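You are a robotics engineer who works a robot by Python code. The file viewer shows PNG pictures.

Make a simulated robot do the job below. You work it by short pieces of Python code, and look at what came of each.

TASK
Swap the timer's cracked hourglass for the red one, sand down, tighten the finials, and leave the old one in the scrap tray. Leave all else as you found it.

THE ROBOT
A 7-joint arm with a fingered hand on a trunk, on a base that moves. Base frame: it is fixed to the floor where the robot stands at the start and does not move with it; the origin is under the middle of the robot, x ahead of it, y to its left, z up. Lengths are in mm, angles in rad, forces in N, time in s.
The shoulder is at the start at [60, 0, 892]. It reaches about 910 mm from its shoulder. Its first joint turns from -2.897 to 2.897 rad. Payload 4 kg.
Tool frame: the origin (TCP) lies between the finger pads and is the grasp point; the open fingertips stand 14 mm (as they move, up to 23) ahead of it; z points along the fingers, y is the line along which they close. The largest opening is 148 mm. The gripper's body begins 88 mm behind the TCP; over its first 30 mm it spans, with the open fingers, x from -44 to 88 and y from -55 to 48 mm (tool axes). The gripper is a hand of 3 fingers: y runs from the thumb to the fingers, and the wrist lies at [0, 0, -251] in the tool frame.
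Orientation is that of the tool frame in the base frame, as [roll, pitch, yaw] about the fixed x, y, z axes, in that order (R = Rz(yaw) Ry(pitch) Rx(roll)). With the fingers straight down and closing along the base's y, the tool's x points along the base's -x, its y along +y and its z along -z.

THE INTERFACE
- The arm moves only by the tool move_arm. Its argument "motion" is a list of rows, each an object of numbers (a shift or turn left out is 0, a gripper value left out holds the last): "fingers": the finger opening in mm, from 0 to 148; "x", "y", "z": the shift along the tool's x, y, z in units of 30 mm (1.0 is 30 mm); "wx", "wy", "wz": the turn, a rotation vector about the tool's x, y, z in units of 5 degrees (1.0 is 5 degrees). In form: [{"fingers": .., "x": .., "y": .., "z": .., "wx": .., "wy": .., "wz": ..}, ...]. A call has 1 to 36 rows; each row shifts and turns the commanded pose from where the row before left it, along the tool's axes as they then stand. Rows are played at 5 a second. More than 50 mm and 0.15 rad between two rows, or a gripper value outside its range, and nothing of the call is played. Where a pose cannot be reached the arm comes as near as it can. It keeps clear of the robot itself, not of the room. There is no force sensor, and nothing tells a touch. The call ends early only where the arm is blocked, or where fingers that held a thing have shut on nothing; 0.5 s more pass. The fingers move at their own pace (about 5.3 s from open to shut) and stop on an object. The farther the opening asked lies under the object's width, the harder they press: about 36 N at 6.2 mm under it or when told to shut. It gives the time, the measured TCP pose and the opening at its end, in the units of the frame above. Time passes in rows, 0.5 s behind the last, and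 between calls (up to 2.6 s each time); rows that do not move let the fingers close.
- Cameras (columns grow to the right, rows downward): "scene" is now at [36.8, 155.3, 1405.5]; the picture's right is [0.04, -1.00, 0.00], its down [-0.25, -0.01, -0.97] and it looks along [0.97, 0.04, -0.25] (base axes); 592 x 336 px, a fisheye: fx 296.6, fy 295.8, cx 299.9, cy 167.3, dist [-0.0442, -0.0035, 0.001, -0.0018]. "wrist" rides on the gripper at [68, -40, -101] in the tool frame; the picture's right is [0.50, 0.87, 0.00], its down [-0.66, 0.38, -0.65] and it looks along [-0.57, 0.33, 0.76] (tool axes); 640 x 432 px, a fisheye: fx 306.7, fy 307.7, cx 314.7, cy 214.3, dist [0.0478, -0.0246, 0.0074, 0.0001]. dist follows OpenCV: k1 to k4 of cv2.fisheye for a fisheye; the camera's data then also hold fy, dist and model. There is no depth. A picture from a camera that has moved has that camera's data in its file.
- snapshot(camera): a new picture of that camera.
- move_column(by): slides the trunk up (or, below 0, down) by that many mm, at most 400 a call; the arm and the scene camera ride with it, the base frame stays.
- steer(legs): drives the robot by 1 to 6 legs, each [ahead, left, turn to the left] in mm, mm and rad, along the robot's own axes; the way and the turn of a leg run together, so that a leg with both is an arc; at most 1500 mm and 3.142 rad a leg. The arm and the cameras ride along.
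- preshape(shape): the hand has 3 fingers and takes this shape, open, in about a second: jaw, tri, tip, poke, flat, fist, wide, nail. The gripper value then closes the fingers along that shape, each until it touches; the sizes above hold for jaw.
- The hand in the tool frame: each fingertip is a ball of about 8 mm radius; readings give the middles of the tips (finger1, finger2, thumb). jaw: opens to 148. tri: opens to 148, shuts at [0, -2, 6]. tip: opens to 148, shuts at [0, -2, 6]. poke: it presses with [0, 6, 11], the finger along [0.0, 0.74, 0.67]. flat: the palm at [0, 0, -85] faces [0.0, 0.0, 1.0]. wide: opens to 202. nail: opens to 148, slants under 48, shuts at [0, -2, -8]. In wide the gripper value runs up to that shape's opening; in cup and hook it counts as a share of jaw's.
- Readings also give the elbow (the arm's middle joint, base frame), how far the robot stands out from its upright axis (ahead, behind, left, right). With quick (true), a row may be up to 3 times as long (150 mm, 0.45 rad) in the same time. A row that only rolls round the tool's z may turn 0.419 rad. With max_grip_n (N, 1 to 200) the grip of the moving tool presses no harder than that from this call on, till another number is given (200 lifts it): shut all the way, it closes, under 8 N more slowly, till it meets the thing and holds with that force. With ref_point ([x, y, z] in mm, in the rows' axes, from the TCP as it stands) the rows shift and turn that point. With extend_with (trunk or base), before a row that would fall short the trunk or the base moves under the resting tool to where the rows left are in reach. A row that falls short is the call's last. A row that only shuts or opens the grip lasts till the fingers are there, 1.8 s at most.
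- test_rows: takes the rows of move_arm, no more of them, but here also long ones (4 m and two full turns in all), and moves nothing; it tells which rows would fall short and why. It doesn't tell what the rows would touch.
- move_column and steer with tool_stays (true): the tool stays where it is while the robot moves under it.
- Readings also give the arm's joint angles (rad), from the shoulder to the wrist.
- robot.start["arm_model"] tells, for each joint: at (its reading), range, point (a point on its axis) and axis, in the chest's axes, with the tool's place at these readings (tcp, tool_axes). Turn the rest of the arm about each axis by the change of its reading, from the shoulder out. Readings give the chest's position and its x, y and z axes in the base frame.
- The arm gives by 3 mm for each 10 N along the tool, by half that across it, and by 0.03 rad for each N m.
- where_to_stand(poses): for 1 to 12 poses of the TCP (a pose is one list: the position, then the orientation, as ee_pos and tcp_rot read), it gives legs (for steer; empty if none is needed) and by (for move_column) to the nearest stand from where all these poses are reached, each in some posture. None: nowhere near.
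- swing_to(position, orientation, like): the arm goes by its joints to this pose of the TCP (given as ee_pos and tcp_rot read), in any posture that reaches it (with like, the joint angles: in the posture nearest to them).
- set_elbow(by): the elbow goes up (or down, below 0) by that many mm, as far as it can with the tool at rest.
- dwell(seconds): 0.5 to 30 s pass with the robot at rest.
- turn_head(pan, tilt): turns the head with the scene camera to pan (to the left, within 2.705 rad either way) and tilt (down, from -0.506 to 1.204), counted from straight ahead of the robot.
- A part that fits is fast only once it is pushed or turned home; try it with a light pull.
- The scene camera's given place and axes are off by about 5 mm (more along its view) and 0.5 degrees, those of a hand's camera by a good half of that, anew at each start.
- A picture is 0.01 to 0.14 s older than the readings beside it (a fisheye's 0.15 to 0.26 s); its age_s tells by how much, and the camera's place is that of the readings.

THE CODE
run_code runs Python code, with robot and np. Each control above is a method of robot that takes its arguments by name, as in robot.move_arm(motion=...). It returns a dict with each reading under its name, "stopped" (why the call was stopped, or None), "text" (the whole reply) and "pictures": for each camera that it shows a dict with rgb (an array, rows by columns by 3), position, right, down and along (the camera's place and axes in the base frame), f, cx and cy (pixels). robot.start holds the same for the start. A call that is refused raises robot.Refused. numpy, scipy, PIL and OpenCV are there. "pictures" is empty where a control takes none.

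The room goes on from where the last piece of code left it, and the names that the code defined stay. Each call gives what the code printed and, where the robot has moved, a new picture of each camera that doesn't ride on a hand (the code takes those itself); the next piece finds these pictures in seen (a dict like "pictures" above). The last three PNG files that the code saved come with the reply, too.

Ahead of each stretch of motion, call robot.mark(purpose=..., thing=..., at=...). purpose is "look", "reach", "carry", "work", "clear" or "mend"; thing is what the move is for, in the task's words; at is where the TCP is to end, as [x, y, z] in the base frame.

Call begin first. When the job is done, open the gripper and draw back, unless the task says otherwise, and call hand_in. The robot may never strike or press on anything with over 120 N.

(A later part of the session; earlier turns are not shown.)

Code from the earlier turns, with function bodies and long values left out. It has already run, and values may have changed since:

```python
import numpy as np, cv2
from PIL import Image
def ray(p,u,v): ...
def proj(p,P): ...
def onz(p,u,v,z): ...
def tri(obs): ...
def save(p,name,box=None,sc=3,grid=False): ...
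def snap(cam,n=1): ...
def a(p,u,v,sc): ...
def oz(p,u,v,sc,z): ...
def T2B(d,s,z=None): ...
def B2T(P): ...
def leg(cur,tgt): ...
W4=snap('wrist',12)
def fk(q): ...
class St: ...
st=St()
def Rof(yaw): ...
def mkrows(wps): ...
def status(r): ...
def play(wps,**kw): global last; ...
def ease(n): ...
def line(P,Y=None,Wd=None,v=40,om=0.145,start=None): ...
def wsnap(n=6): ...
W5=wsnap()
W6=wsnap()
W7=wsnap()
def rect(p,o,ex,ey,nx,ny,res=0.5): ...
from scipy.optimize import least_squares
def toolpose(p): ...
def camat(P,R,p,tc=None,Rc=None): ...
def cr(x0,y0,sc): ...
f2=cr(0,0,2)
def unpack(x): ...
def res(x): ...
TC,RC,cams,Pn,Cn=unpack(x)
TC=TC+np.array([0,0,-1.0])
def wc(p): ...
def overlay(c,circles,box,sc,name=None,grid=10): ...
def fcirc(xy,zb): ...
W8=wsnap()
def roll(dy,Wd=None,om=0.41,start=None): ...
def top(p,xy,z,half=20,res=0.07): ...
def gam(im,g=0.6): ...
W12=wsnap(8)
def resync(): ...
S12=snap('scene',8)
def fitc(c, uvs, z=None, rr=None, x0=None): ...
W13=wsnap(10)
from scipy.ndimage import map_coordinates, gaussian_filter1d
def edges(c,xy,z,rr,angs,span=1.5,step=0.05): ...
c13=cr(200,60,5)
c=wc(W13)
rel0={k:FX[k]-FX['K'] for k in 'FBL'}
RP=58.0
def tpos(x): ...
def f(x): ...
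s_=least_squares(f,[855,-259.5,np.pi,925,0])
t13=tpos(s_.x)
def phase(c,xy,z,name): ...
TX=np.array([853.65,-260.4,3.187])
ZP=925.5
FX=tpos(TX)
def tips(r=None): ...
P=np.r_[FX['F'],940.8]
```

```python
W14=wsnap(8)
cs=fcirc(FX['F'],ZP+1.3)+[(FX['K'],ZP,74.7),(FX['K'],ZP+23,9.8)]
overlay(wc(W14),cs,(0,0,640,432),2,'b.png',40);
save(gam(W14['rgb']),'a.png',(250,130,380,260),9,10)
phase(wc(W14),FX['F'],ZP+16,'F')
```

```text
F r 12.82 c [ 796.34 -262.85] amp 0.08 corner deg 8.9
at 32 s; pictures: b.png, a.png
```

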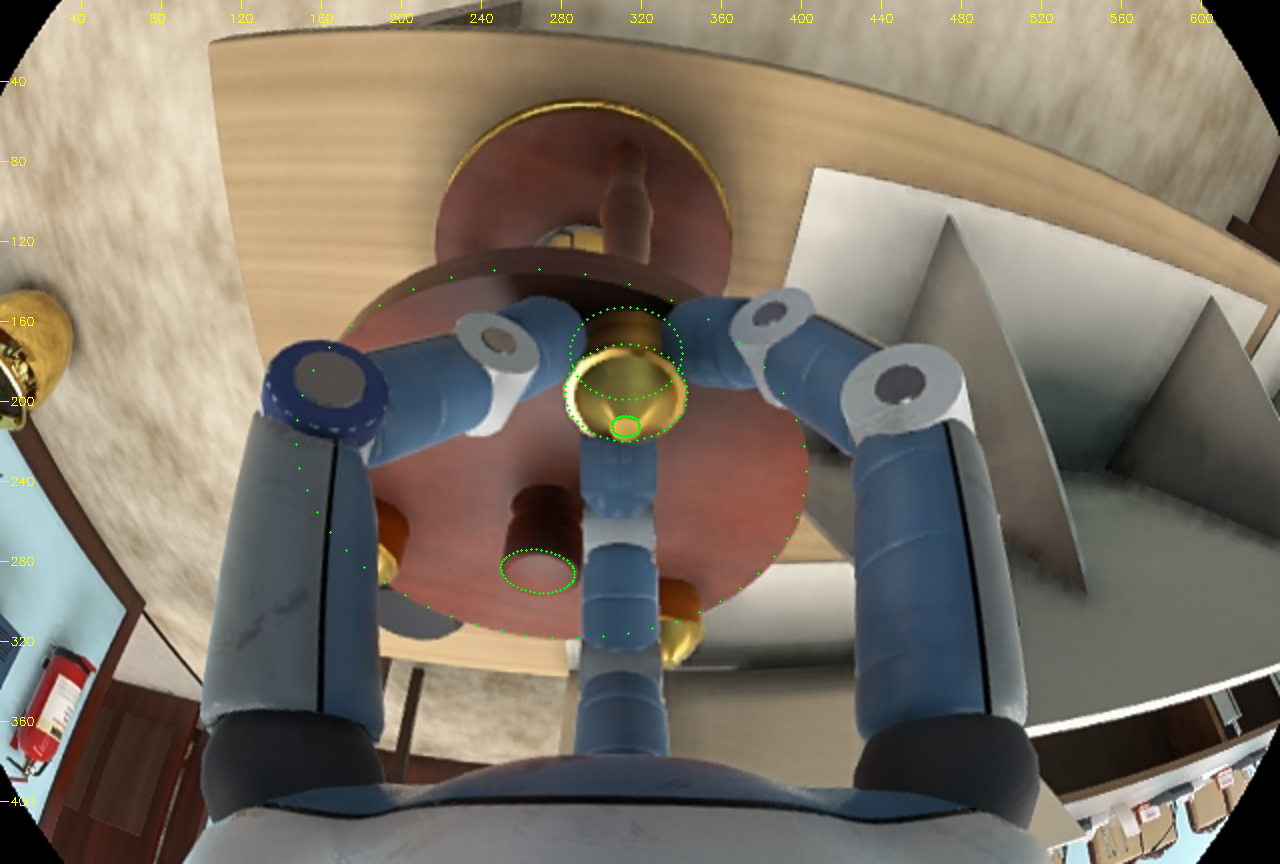

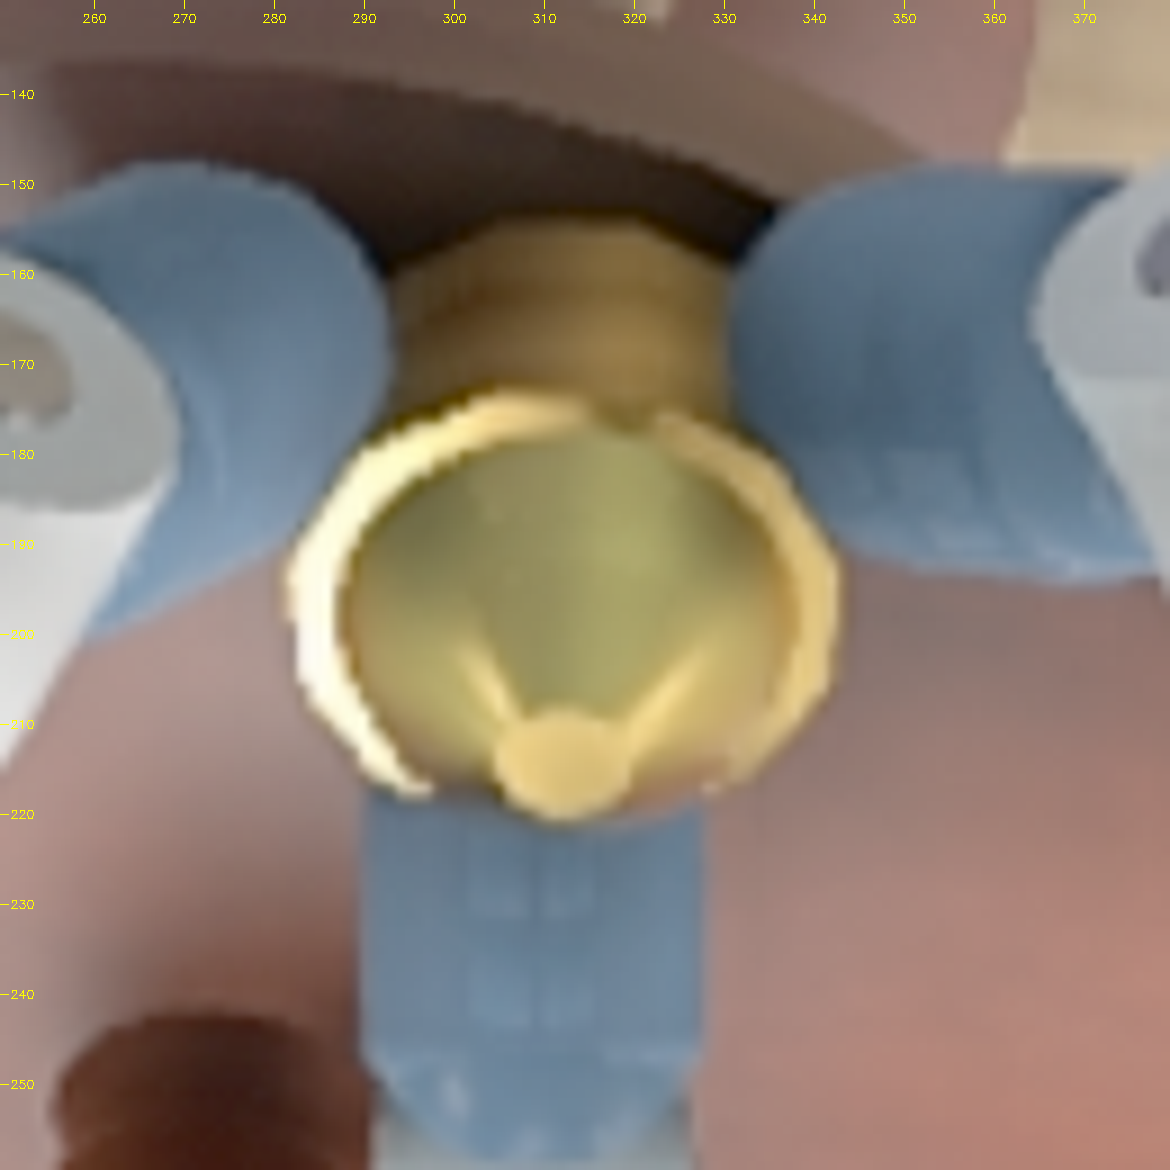

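```python
try:
    play(line(st.p+[0,0,0.8],st.yaw+2.3,om=0.40)); print('combined ok')
except robot.Refused as e:
    print(e); play(roll(2.3))
tips()
```

```text
t 34.3 cmd [ 795.7 -263.   941.6] 2.237 err [-0.   0.4  0.1] fkerr [-0.   1.3  0.4] rot [-0.002 -0.002  0.001] [-0.001 -0.002  0.   ] w 25.2 q7 -2.531 chest [434.7, -550.6, 1092.2] stop None
combined ok
   tips [[15.8, 7.7, 4.2], [-15.5, 8.9, 5.4], [-0.4, -18.1, 5.5]] ctr [-0.2 -0.3] R 17.8 lat [-1.2, 0.0, -0.4]
at 34 s; pictures: scene
```

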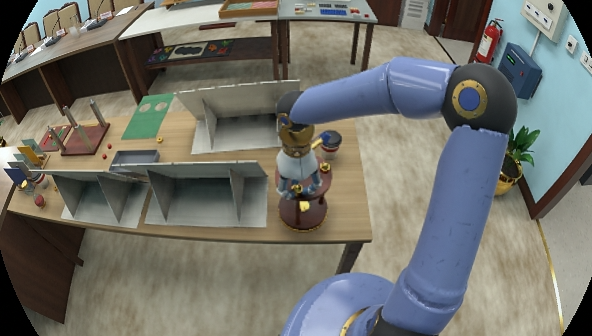

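```python
W15=wsnap(8)
cs=fcirc(FX['F'],ZP+2.5)+[(FX['K'],ZP,74.7),(FX['K'],ZP+23,9.8)]+fcirc(FX['L'],ZP)
overlay(wc(W15),cs,(0,0,640,432),2,'b.png',40);
q=dict(wc(W15));q['rgb']=gam(q['rgb']);overlay(q,cs,(250,130,380,260),9,'a.png');print(last['text'])
```

```text
clock: 34.3
ee_pos: [795.7, -262.6, 941.7]
tcp_rot: [-3.141, -0.003, -0.904]
width: 25.2
shape: jaw
fingertips: [[15.8, 7.7, 4.2], [-15.5, 8.9, 5.4], [-0.4, -18.1, 5.5]]
joint angles: [0.415, 0.581, 1.037, 1.998, -0.635, 0.927, -2.531]
elbow: [694.4, -519.3, 1362.5]
joints allow a turn about the tool's z of: [6.283, -0.873]
trunk travel left (down, up): [-527.0, 63.0]
robot x, y, heading: [436.0, -553.5, 0.321]
stands out: [519.0, 348.0, 329.0, 316.0]
chest position: [434.7, -550.6, 1092.2]
chest axes: [[0.9492, 0.3148, -0.0004], [-0.3148, 0.9492, -0.0002], [0.0004, 0.0003, 1.0]]
head pan, tilt: [-0.002, 0.902]
at 34 s; pictures: b.png, a.png
```

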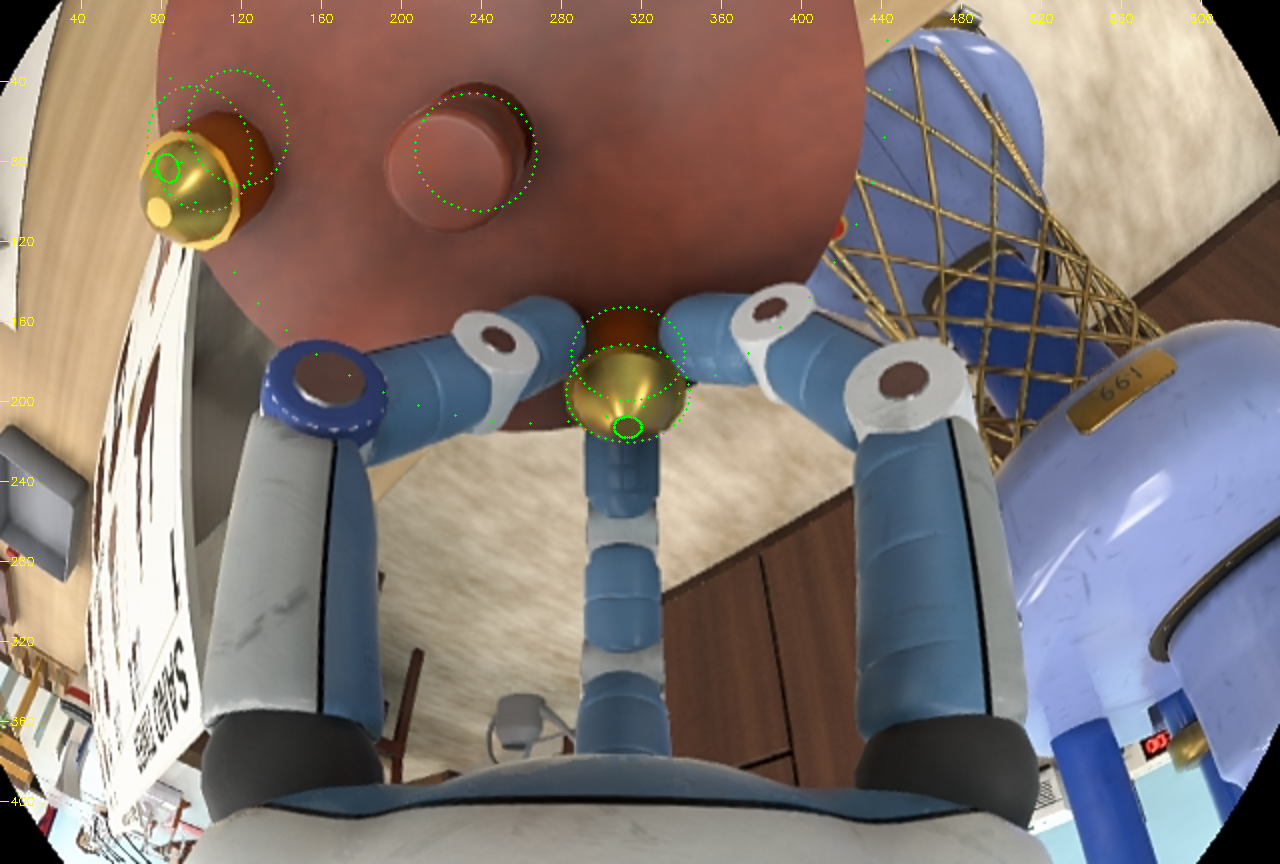

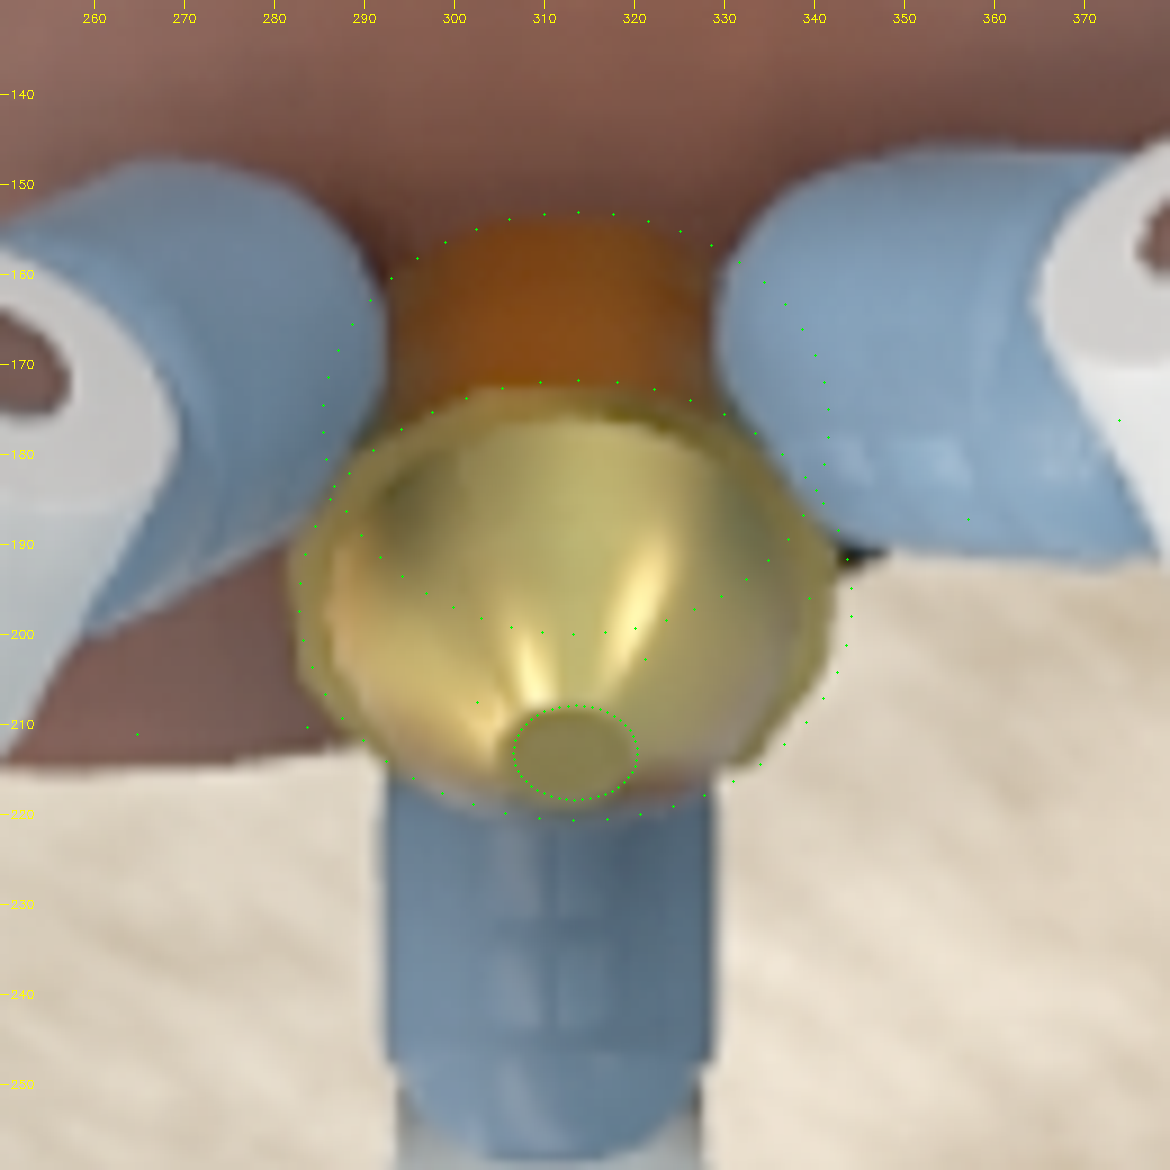

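```python
def bluemask(c):
    im=c['rgb'].astype(int); m=((im[...,2]-im[...,0]>25)&(im[...,1]-im[...,0]>12)).astype(np.uint8)
    return cv2.dilate(m,np.ones((7,7),np.uint8))>0
def rimpts(c,xy,z,rr,span,far=False,step=4,gmin=8):
    angs=np.radians(np.arange(0,360,step))
    if far:
        n=np.stack([np.cos(angs),np.sin(angs)],1); angs=angs[((c['position'][:2]-xy-rr*n)*n).sum(1)<0]
    e=edges(c,xy,z,rr,angs,span=span,step=span/40)
    if len(e)==0: return np.zeros((0,3))
    m=bluemask(c); e=e[(e[:,2]>gmin)&(~m[e[:,4].round().astype(int),e[:,3].round().astype(int)])&(abs(e[:,1]-rr)<span*0.95)]
    return np.array([ray(c,u,v) for u,v in e[:,3:5]]).reshape(-1,3)
def rres(c,D,xy,z,rr):
    Q=c['position']+D*((z-c['position'][2])/D[:,2])[:,None]; return np.linalg.norm(Q[:,:2]-xy,axis=1)-rr
def fittimer(c,x0,z0,fins='FBL',rise=None,spans=(4,2,1,0.8)):
    # x: centre, angle, plate top z, rise of one finial
    x=np.r_[x0,z0,rise[1] if rise else 0.]
    def model(x):
        t=tpos(x);return [(x[:2],x[3],74.7)]+[(t[k],x[3]+14.8+(x[4] if rise and k==rise[0] else 0),12.8) for k in fins]
    for sp in spans:
        Ds=[rimpts(c,*m,span=sp if i==0 else min(sp,1.5),far=True,step=3 if i==0 else 6) for i,m in enumerate(model(x))]
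        x4=x[4]
        s_=least_squares(lambda x:np.concatenate([rres(c,D,*m) for D,m in zip(Ds,model(x))]+[[(x[3]-z0)*0.1,(x[4]-x4)*0.05]]),x,loss='cauchy',f_scale=sp/4,x_scale=[1,1,.02,1,1]);x=s_.x
    print('timer',x.round(3),'n',[len(D) for D in Ds],'med',np.median(abs(s_.fun)).round(2),{k:v.round(1) for k,v in tpos(x).items()})
    return x
c=wc(W15)
K_=onz(c,223,84,ZP+23)[:2];d_=FX['F']-K_
x15=fittimer(c,[*K_,np.arctan2(d_[1],d_[0])%(2*np.pi)],ZP,'FL',('F',2.5))
x14=fittimer(wc(W14),TX,ZP,'FL',('F',1.5)); x13=fittimer(wc(W13),TX,ZP,'FL',('F',1.))
def tcirc(x,fins='FBL',rise=None): 
    t=tpos(x);return [(x[:2],x[3],74.7),(x[:2],x[3]+23,9.8)]+sum([fcirc(t[k],x[3]+(x[4] if k==rise else 0)) for k in fins],[])
overlay(c,tcirc(x15,'FL','F'),(40,0,460,260),4,'b.png',40)
S15=snap('scene',8)
save(np.hstack([S12['rgb'][140:245,260:350],S15['rgb'][140:245,260:350]]),'a.png',sc=9,grid=10)
```

```text
timer [ 852.747 -254.773    3.272  925.758    1.293] n [43, 20, 33] med 0.16 {'F': array([ 795.2, -262.3]), 'B': array([ 888. , -300.8]), 'L': array([ 875. , -201.2])}
timer [ 853.693 -259.575    3.203  925.942    1.623] n [50, 20, 15] med 0.08 {'F': array([ 795.8, -263.1]), 'B': array([ 885.7, -307.9]), 'L': array([ 879.6, -207.7])}
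timer [ 853.527 -261.076    3.183  926.022    1.178] n [52, 32, 28] med 0.11 {'F': array([ 795.6, -263.5]), 'B': array([ 884.6, -310. ]), 'L': array([ 880.4, -209.7])}
at 34 s; pictures: b.png, a.png
```

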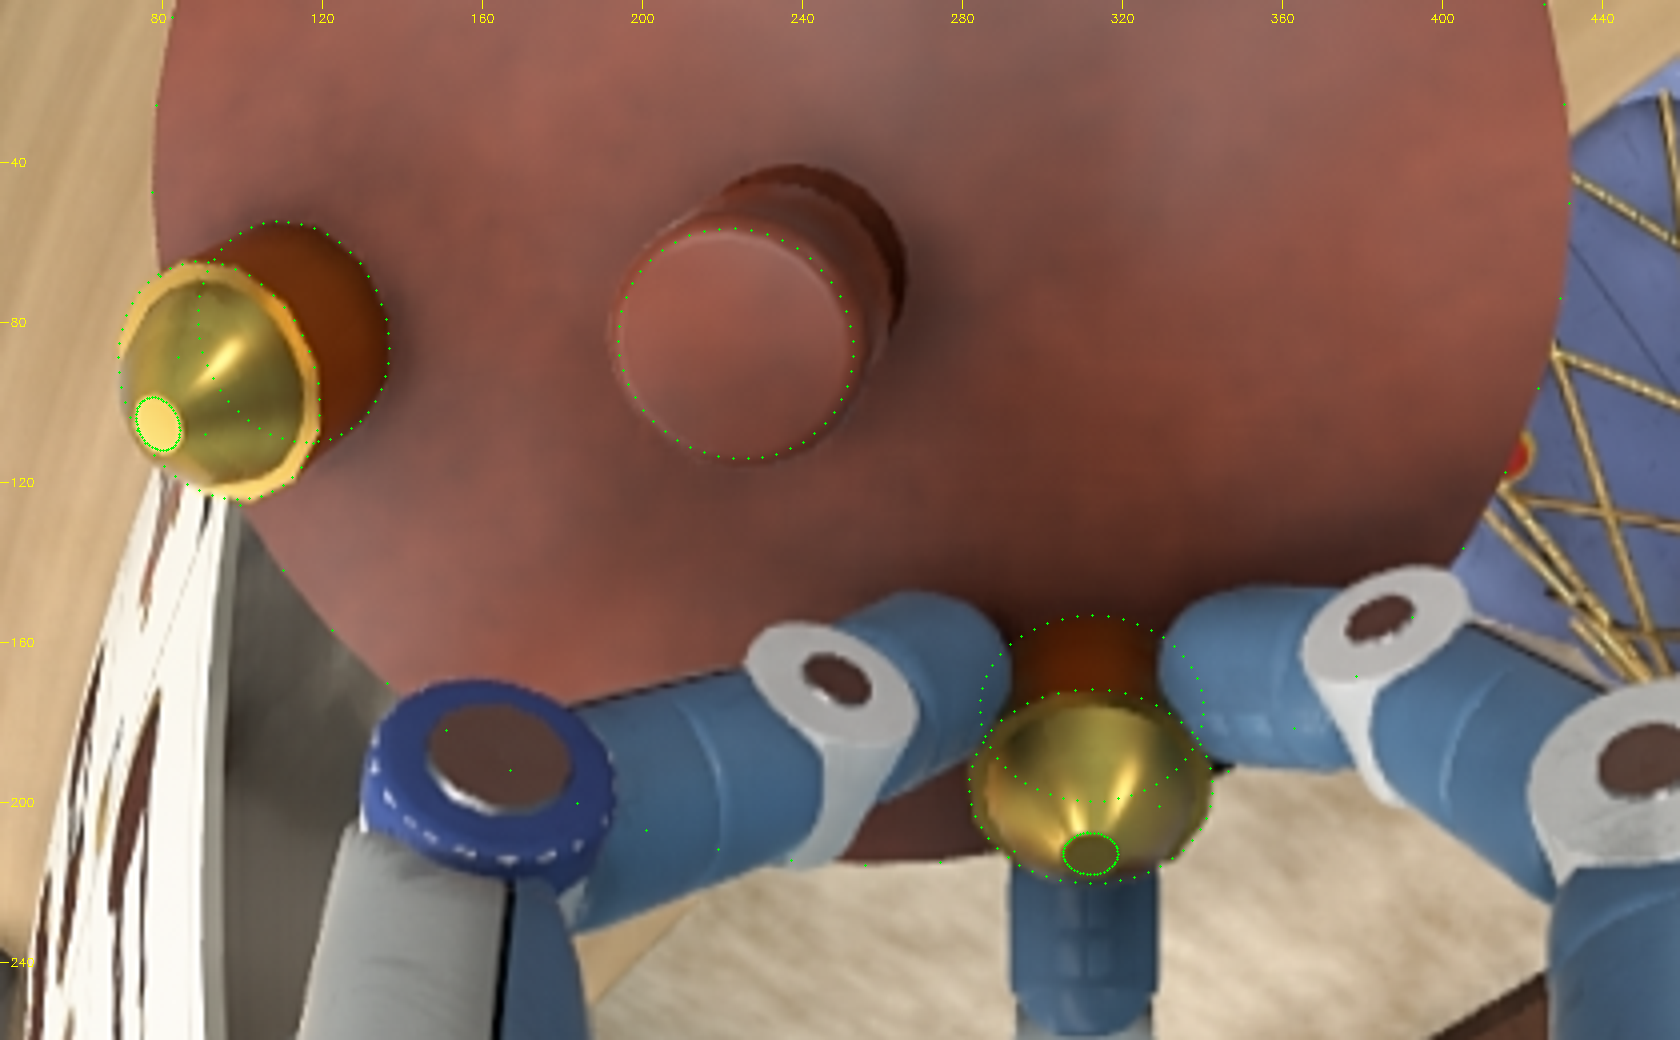

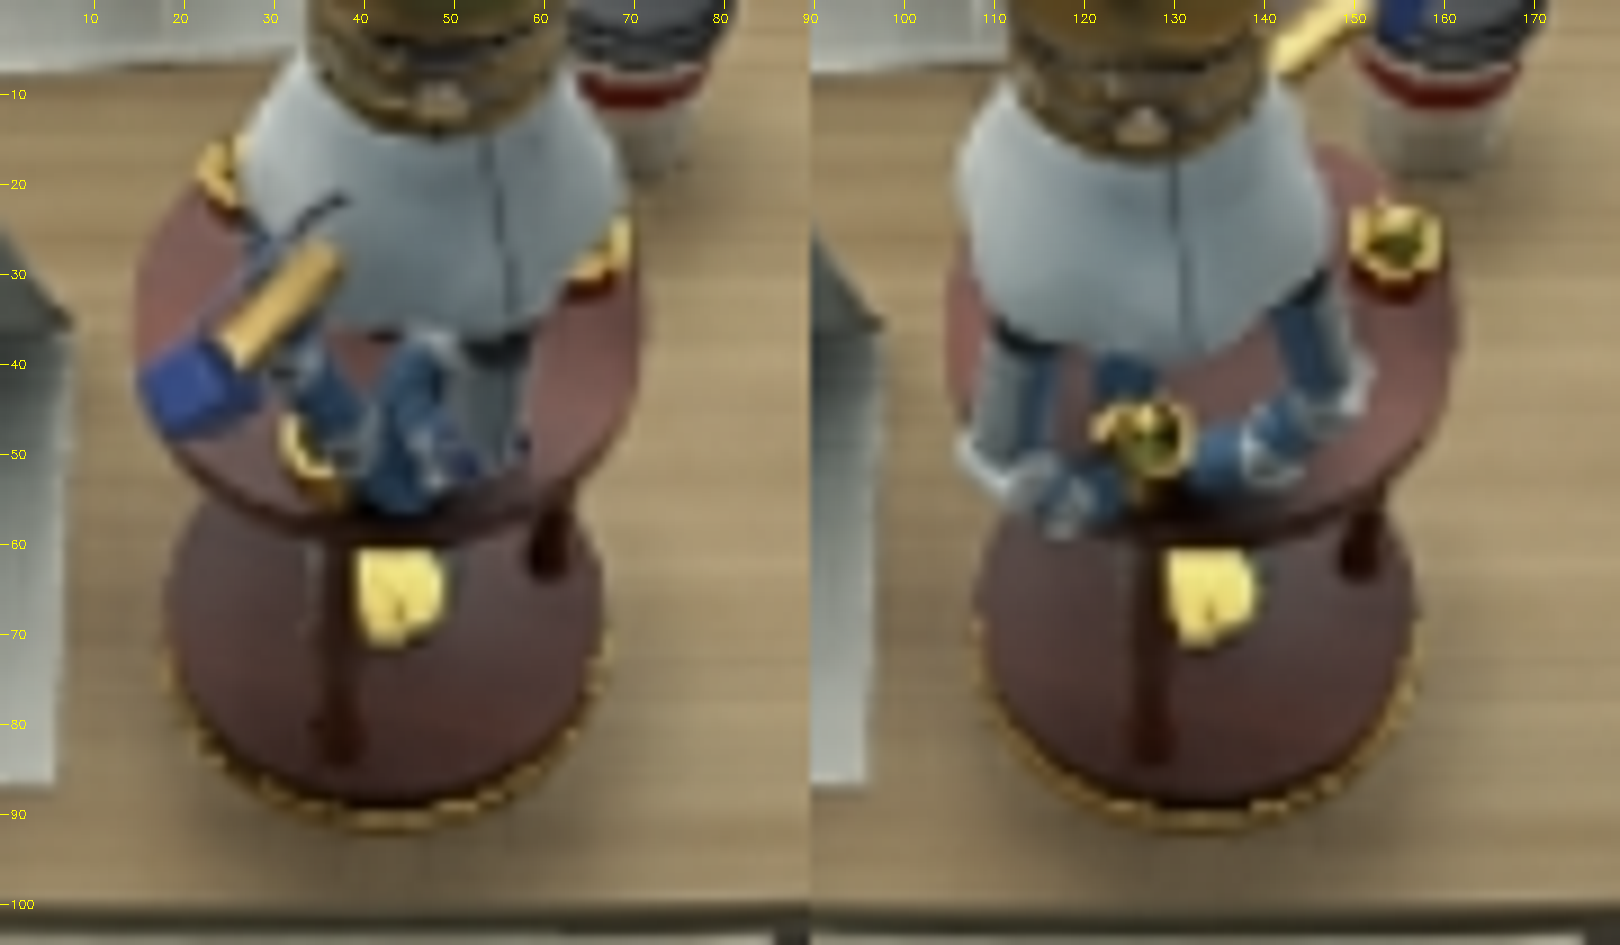

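```python
W16=wsnap(4); print(W16['age_s'],np.abs(W16['rgb'].astype(float)-W15['rgb']).mean())
c=wc(W15)
for nm,P_ in [('bt',Pn['bt']),('tray',T2B(228,754,762)),('tray',T2B(336,764,762)),('tray',T2B(232,976,762))]:
    print(nm,proj(c,P_)*2)
for nm,uv,P_ in [('bt',(200,700),Pn['bt']),('tray',(88,482),T2B(228,754,762)),('tray',(10,426),T2B(336,764,762)),('tray',(66,583),T2B(232,976,762))]:
    d=ray(c,*f2(uv)[0]);e=P_-c['position'];print(nm,np.arctan2(d[1],d[0])-np.arctan2(e[1],e[0]))
for nm,p,uv in [('W14',W14,(209,42)),('W13',W13,(312,289)),('W12',W12,(306,287)),('W7',W7,(974,120)),('W6',W6,(713,346))]:
    print(nm,B2T(onz(wc(p),*f2(uv)[0],735)))
for nm,p,uv in [('W14',W14,(815,167)),('W13',W13,(767,23)),('W5',W5,(696,32)),('W4',W4,(584,91.2))]:
    print(nm,B2T(onz(wc(p),*f2(uv)[0],739)))
```

```text
0.204 4.131133053626543
bt [181.50897372 695.83739626]
tray [ 46.75538951 453.7595394 ]
tray [-35.91109906 388.26936928]
tray [ 26.01206074 539.86503483]
bt 0.02751014435068333
tray 0.08023341996289379
tray 0.09196449728305711
tray 0.08488788702587091
W14 [  4.8   5.  735. ]
W13 [  0.1   5.5 735. ]
W12 [ -0.1   6.7 735. ]
W7 [ -2.7   7.5 735. ]
W6 [ -1.3   9.3 735. ]
W14 [ 43.  328.3 739. ]
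W13 [ 44.  327.9 739. ]
W5 [ 44.8 326.8 739. ]
W4 [ 45.8 330.7 739. ]
at 34 s; pictures: none, as the robot has not moved
```

```python
def hold(wps,n=1): return wps+[(wps[-1][0],wps[-1][1],None)]*n
play(hold(line(st.p+[0,0,3.0],st.yaw+0.5,om=0.2))); tips()
W17=wsnap(6); x17=fittimer(wc(W17),TX,ZP,'FL',('F',4.))
overlay(wc(W17),tcirc(x17,'FL','F'),(100,0,520,260),4,'b.png',40);
```

```text
t 35.3 cmd [ 795.7 -263.   944.6] 2.737 err [ 0.3  2.3 -2. ] fkerr [-0.7  1.9 -1.5] rot [-0.003 -0.004  0.003] [-0.001 -0.003  0.005] w 25.3 q7 -2.918 chest [434.3, -550.5, 1091.7] stop None
   tips [[15.9, 9.1, 5.6], [-15.2, 8.4, 5.1], [-0.4, -18.1, 5.5]] ctr [ 0.6 -0.2] R 17.9 lat [-0.1, 0.3, -0.4]
timer [ 853.173 -258.455    3.201  926.308    1.327] n [49, 19, 8] med 0.08 {'F': array([ 795.3, -261.9]), 'B': array([ 885.1, -306.9]), 'L': array([ 879.1, -206.6])}
at 35 s; pictures: scene, b.png
```

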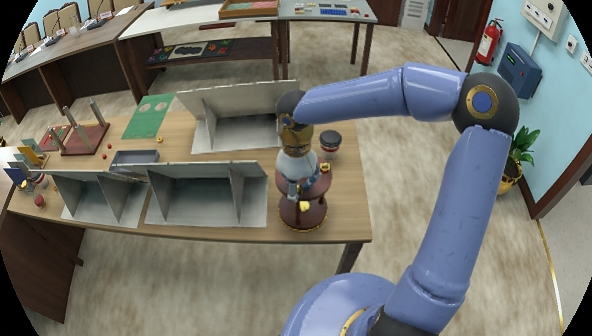

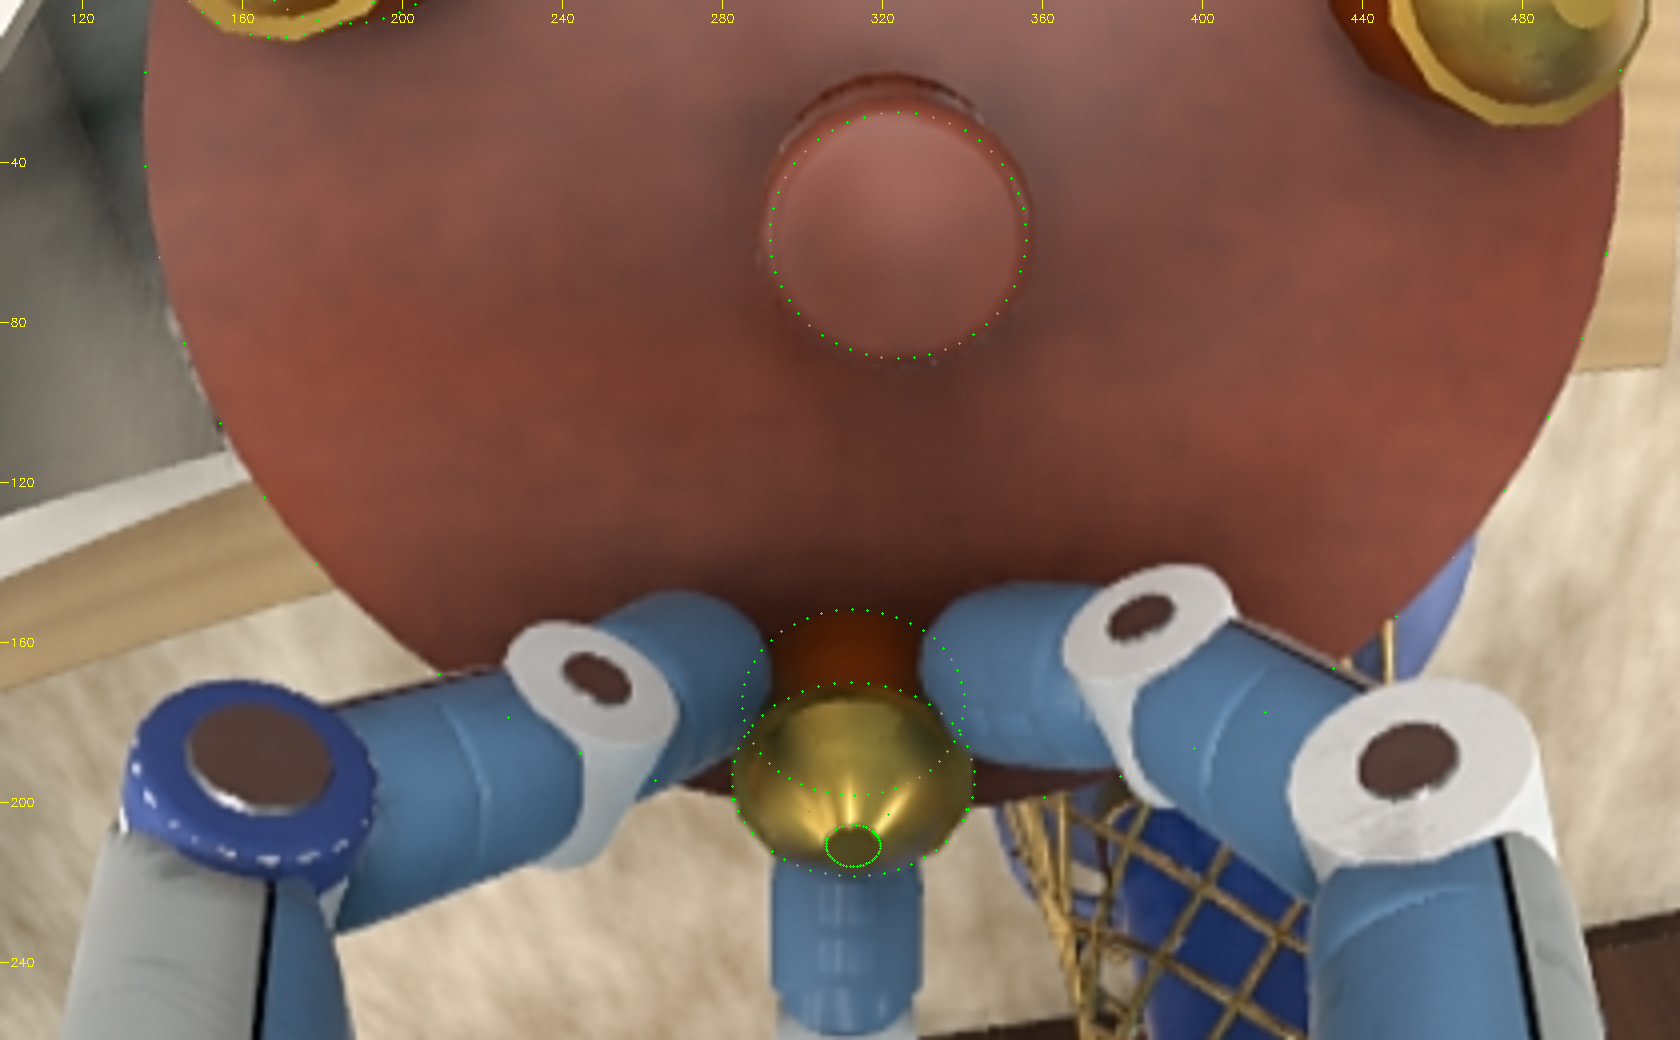

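```python
tcam=camat(np.zeros(3),np.eye(3),W7)
def infinger(uv,ang,off):
    er=np.array([np.cos(ang),np.sin(ang),0]);n=np.array([-np.sin(ang),np.cos(ang),0]);n*=np.sign(n@TC)
    d=ray(tcam,*uv);Q=TC+d*(off-n@TC)/(n@d);return np.round([Q@er,Q[2]],1)
for nm,pp in [('w44',[(825,291),(955,372),(868,290),(935,330),(1022,375)]),('w25',[(769,309),(903,380),(814,305),(880,340),(967,385)]),('w70',[(881,270),(1001,367),(926,266),(980,315),(1068,370)])]:
    print(nm,'distal joint',infinger(f2(pp[0])[0],np.radians(30),10),'mid joint',infinger(f2(pp[1])[0],np.radians(30),11),[infinger(f2(q)[0],np.radians(30),10) for q in pp[2:]])
# side view of finger 1 in its own plane
er=np.array([np.cos(np.radians(30)),np.sin(np.radians(30)),0])
ims=[]
for p in (W15,W7):
    q=dict(tcam);q['rgb']=p['rgb'];ims.append(rect(q,np.array([0,0,-60.])+9*np.array([0.5,-0.866,0]),er,np.array([0,0,1.]),80,80,0.1))
Image.fromarray(np.hstack(ims)).save('a.png')
```

```text
w44 distal joint [ 45.1 -11.7] mid joint [ 55.3 -43.1] [array([ 51.4, -16.7]), array([ 56.6, -32.7]), array([ 62.9, -47.4])]
w25 distal joint [34.9 -9.6] mid joint [ 48.8 -40.6] [array([ 42.3, -14.2]), array([ 48.9, -29.8]), array([ 56. , -45.1])]
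w70 distal joint [ 55.2 -12.8] mid joint [ 60.9 -45.6] [array([ 61.9, -17.1]), array([ 63.5, -33.6]), array([ 68.4, -49.8])]
at 35 s; pictures: a.png
```

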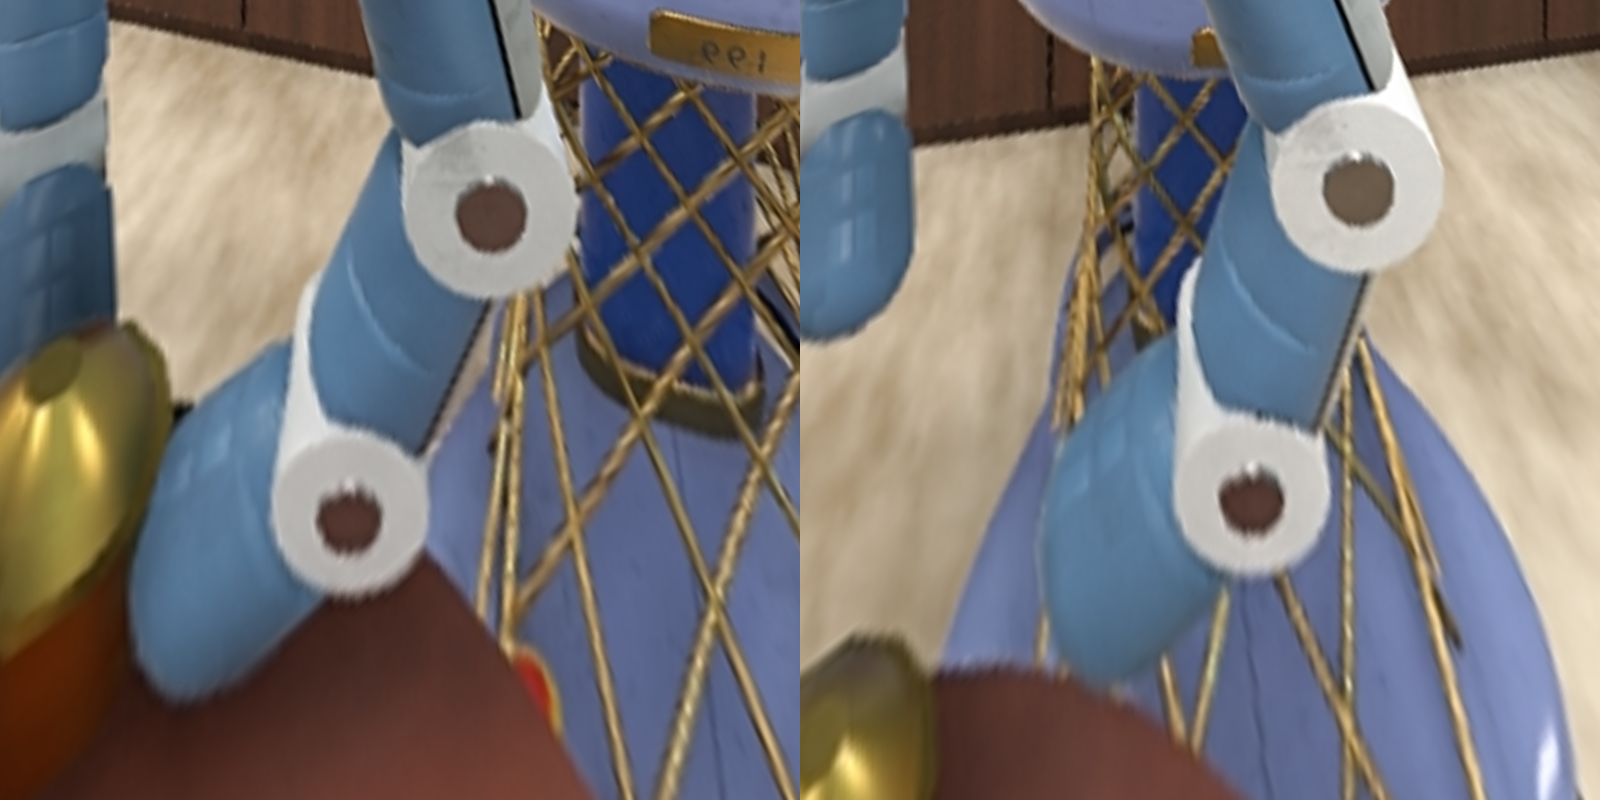

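```python
def windback(xy,y1,z1,ztop,w=33,start=None):
    p0,y0=(st.p,st.yaw) if start is None else start
    L=line(np.r_[xy,z1],y1,om=0.41,start=(p0,y0));n=len(L);o=[]
    for i,(P_,Y,_) in enumerate(L):
        P_=P_.copy()
        P_[2]=(p0[2]+ztop)/2 if i==0 else z1 if i==n-1 else (z1+ztop)/2 if i==n-2 else ztop
        o.append((P_,Y,w))
    return o
def stroke(xy,z0,z1,y0,y1,om=0.40): return line(np.r_[xy,z1],y1,om=om,start=(np.r_[xy,z0],y0))
xy=np.array([795.7,-262.9])
p0=np.r_[xy,943.0]
play([(p0,st.yaw,33)]+[(p0,st.yaw,33)]+windback(xy,-3.6,942,951,start=(p0,st.yaw))+[(np.r_[xy,942],-3.6,18)]); tips()
W18=wsnap(4); x18=fittimer(wc(W18),TX,ZP,'FLB',('F',2.))
```

```text
Traceback (most recent call last):
  File "code33", line 13, in <module>
    play([(p0,st.yaw,33)]+[(p0,st.yaw,33)]+windback(xy,-3.6,942,951,start=(p0,st.yaw))+[(np.r_[xy,942],-3.6,18)]); tips()
    ~~~~^^^^^^^^^^^^^^^^^^^^^^^^^^^^^^^^^^^^^^^^^^^^^^^^^^^^^^^^^^^^^^^^^^^^^^^^^^^^^^^^^^^^^^^^^^^^^^^^^^^^^^^^^
  File "code12", line 28, in play
    r=robot.move_arm(motion=mkrows(ch),**kw)
Refused: row 3 steps farther than a row can; nothing moved
at 35 s; pictures: scene
```

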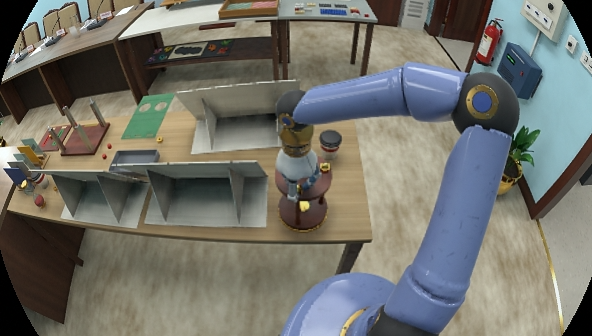

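```python
def windback(xy,y1,z1,ztop,w=33,start=None):
    p0,y0=(st.p,st.yaw) if start is None else start
    sg=np.sign(y1-y0);Pt=np.r_[xy,ztop];P1=np.r_[xy,z1]
    o=[((p0+Pt)/2,y0+sg*0.07,w),(Pt,y0+sg*0.215,w)]
    ya,yb=y0+sg*0.215,y1-sg*0.215;n=int(np.ceil(abs(yb-ya)/0.41))
    o+=[(Pt,ya+(yb-ya)*(i+1)/n,None) for i in range(n)]
    return o+[((Pt+P1)/2,y1-sg*0.07,None),(P1,y1,None)]
play([(p0,st.yaw,33)]+[(p0,st.yaw,33)]+windback(xy,-3.6,942,951,start=(p0,st.yaw))+[(np.r_[xy,942],-3.6,18)]); tips()
W18=wsnap(4); x18=fittimer(wc(W18),TX,ZP,'FLB',('F',2.))
overlay(wc(W18),tcirc(x18,'FLB','F'),(100,0,520,260),4,'b.png',40);
```

```text
t 41.3 cmd [ 795.7 -262.9  942. ] -3.6 err [-0.1  0.4 -1. ] fkerr [-0.9  1.5  0.2] rot [ 0.002  0.003 -0.001] [0.003 0.004 0.   ] w 23.6 q7 2.705 chest [434.8, -550.5, 1091.8] stop None
   tips [[16.5, 8.3, 4.8], [-15.8, 7.7, 4.6], [0.2, -18.8, 4.6]] ctr [ 0.5 -0.5] R 18.3 lat [-1.1, 1.2, 0.2]
timer [ 853.733 -259.911    3.184  926.013    1.373] n [48, 20, 11, 14] med 0.09 {'F': array([ 795.8, -262.4]), 'B': array([ 884.8, -308.9]), 'L': array([ 880.6, -208.5])}
at 41 s; pictures: scene, b.png
```

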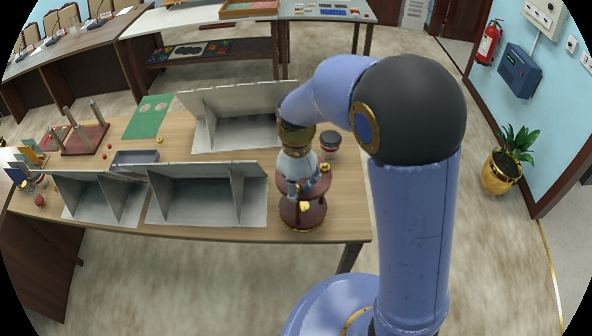

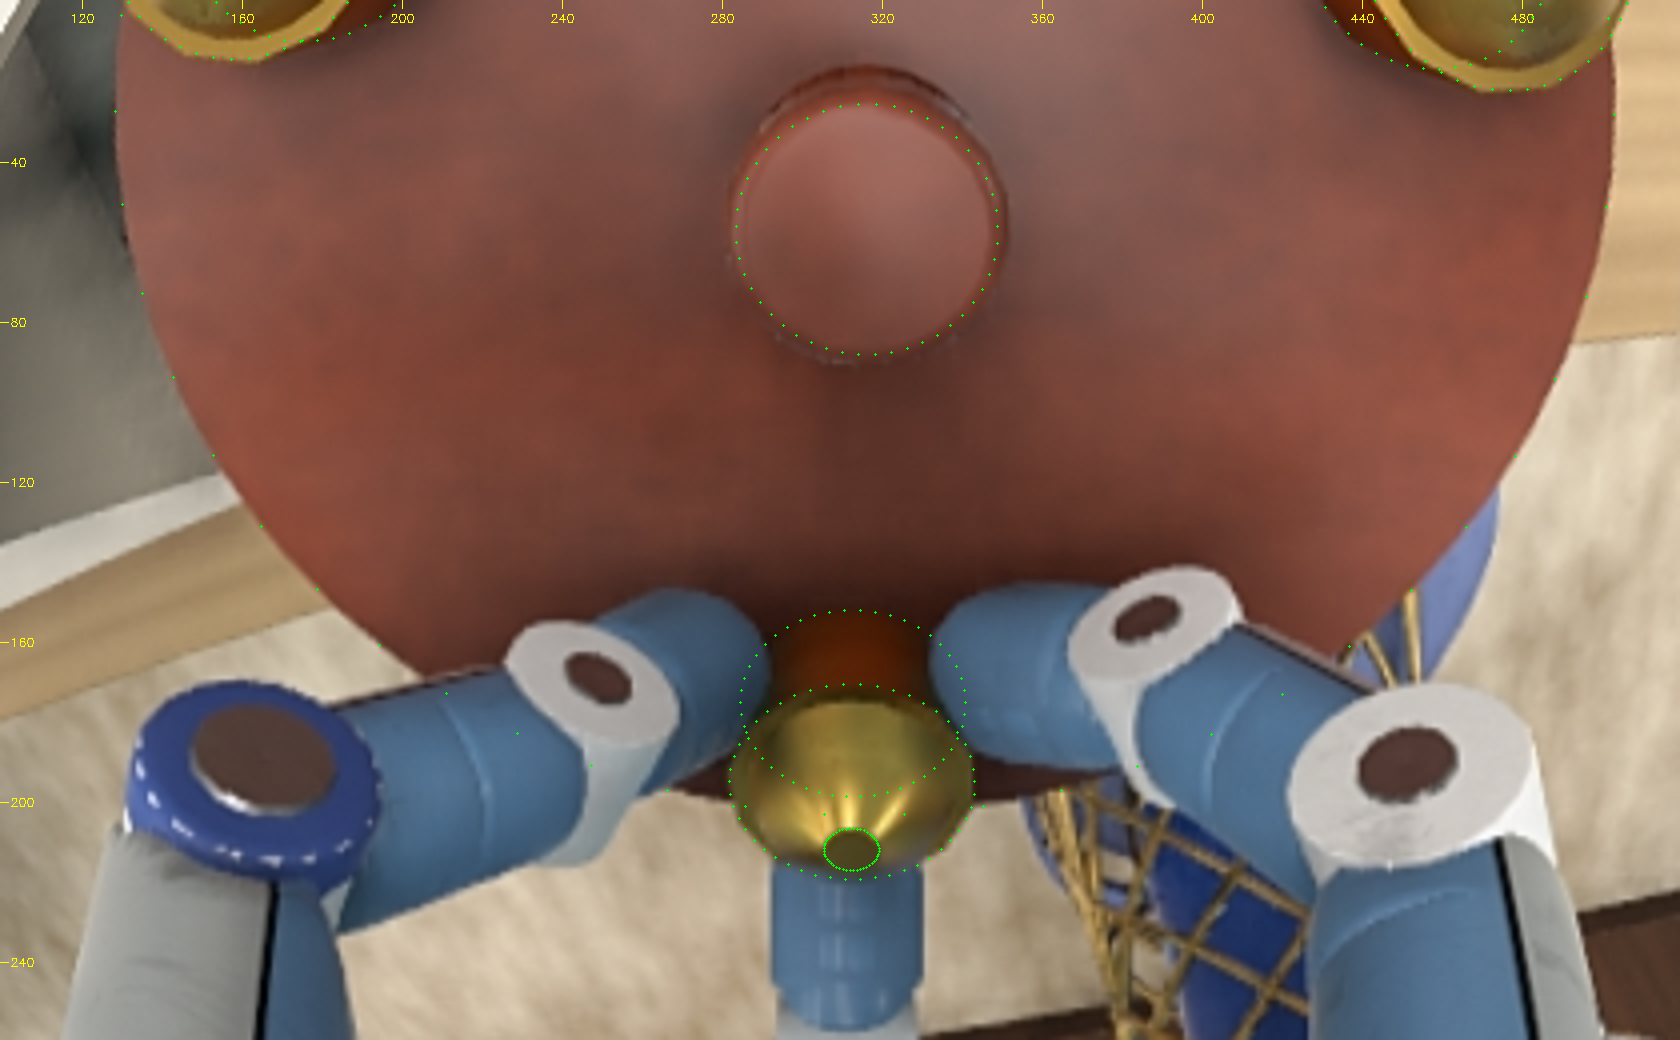

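```python
x8=fittimer(wc(W8),[863.4,-267.3,np.radians(192.7)],ZP,'FLB',('F',0.))
def turn(dy,dz,pull=0.,start=None):
    p0,y0=(st.p,st.yaw) if start is None else start
    sg=np.sign(dy);tail=[0.145,0.1] ;body=abs(dy)-0.145-sum(tail);n=int(np.ceil(body/0.40))
    o=[(p0.copy(),y0+sg*0.145,None)];dzs=np.clip(dz/n,-0.135,0.135)
    for i in range(n): o.append((o[-1][0]+[0,0,dzs],o[-1][1]+sg*body/n,None))
    for t in tail: o.append((o[-1][0]+[0,0,(pull+dz-n*dzs)/2],o[-1][1]+sg*t,None))
    return o
play(hold(turn(6.2,2.0,2.0))); tips()
W19=wsnap(4); x19=fittimer(wc(W19),TX,ZP,'FLB',('F',4.))
overlay(wc(W19),tcirc(x19,'FLB','F'),(100,0,520,260),4,'b.png',40);
```

```text
timer [ 863.192 -267.027    3.37   924.057   -0.161] n [49, 33, 33, 0] med 0.12 {'F': array([ 806.7, -280.2]), 'B': array([ 902.8, -309.4]), 'L': array([ 880.1, -211.5])}
t 45.2 cmd [ 795.7 -262.9  946. ] 2.6 err [ 0.7 -0.1 -0.7] fkerr [ 0.5  0.2 -2. ] rot [0.004 0.001 0.005] [0.002 0.    0.004] w 23.1 q7 -2.765 chest [435.2, -550.7, 1091.3] stop None
   tips [[16.2, 9.3, 4.7], [-16.2, 7.9, 5.0], [0.2, -17.4, 5.1]] ctr [0.3 0.7] R 18.1 lat [-0.0, 1.3, 0.2]
timer [ 853.341 -257.773    3.231  926.467    2.495] n [47, 18, 20, 0] med 0.1 {'F': array([ 795.6, -262.9]), 'B': array([ 886.7, -305.2]), 'L': array([ 877.8, -205.2])}
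at 45 s; pictures: scene, b.png
```

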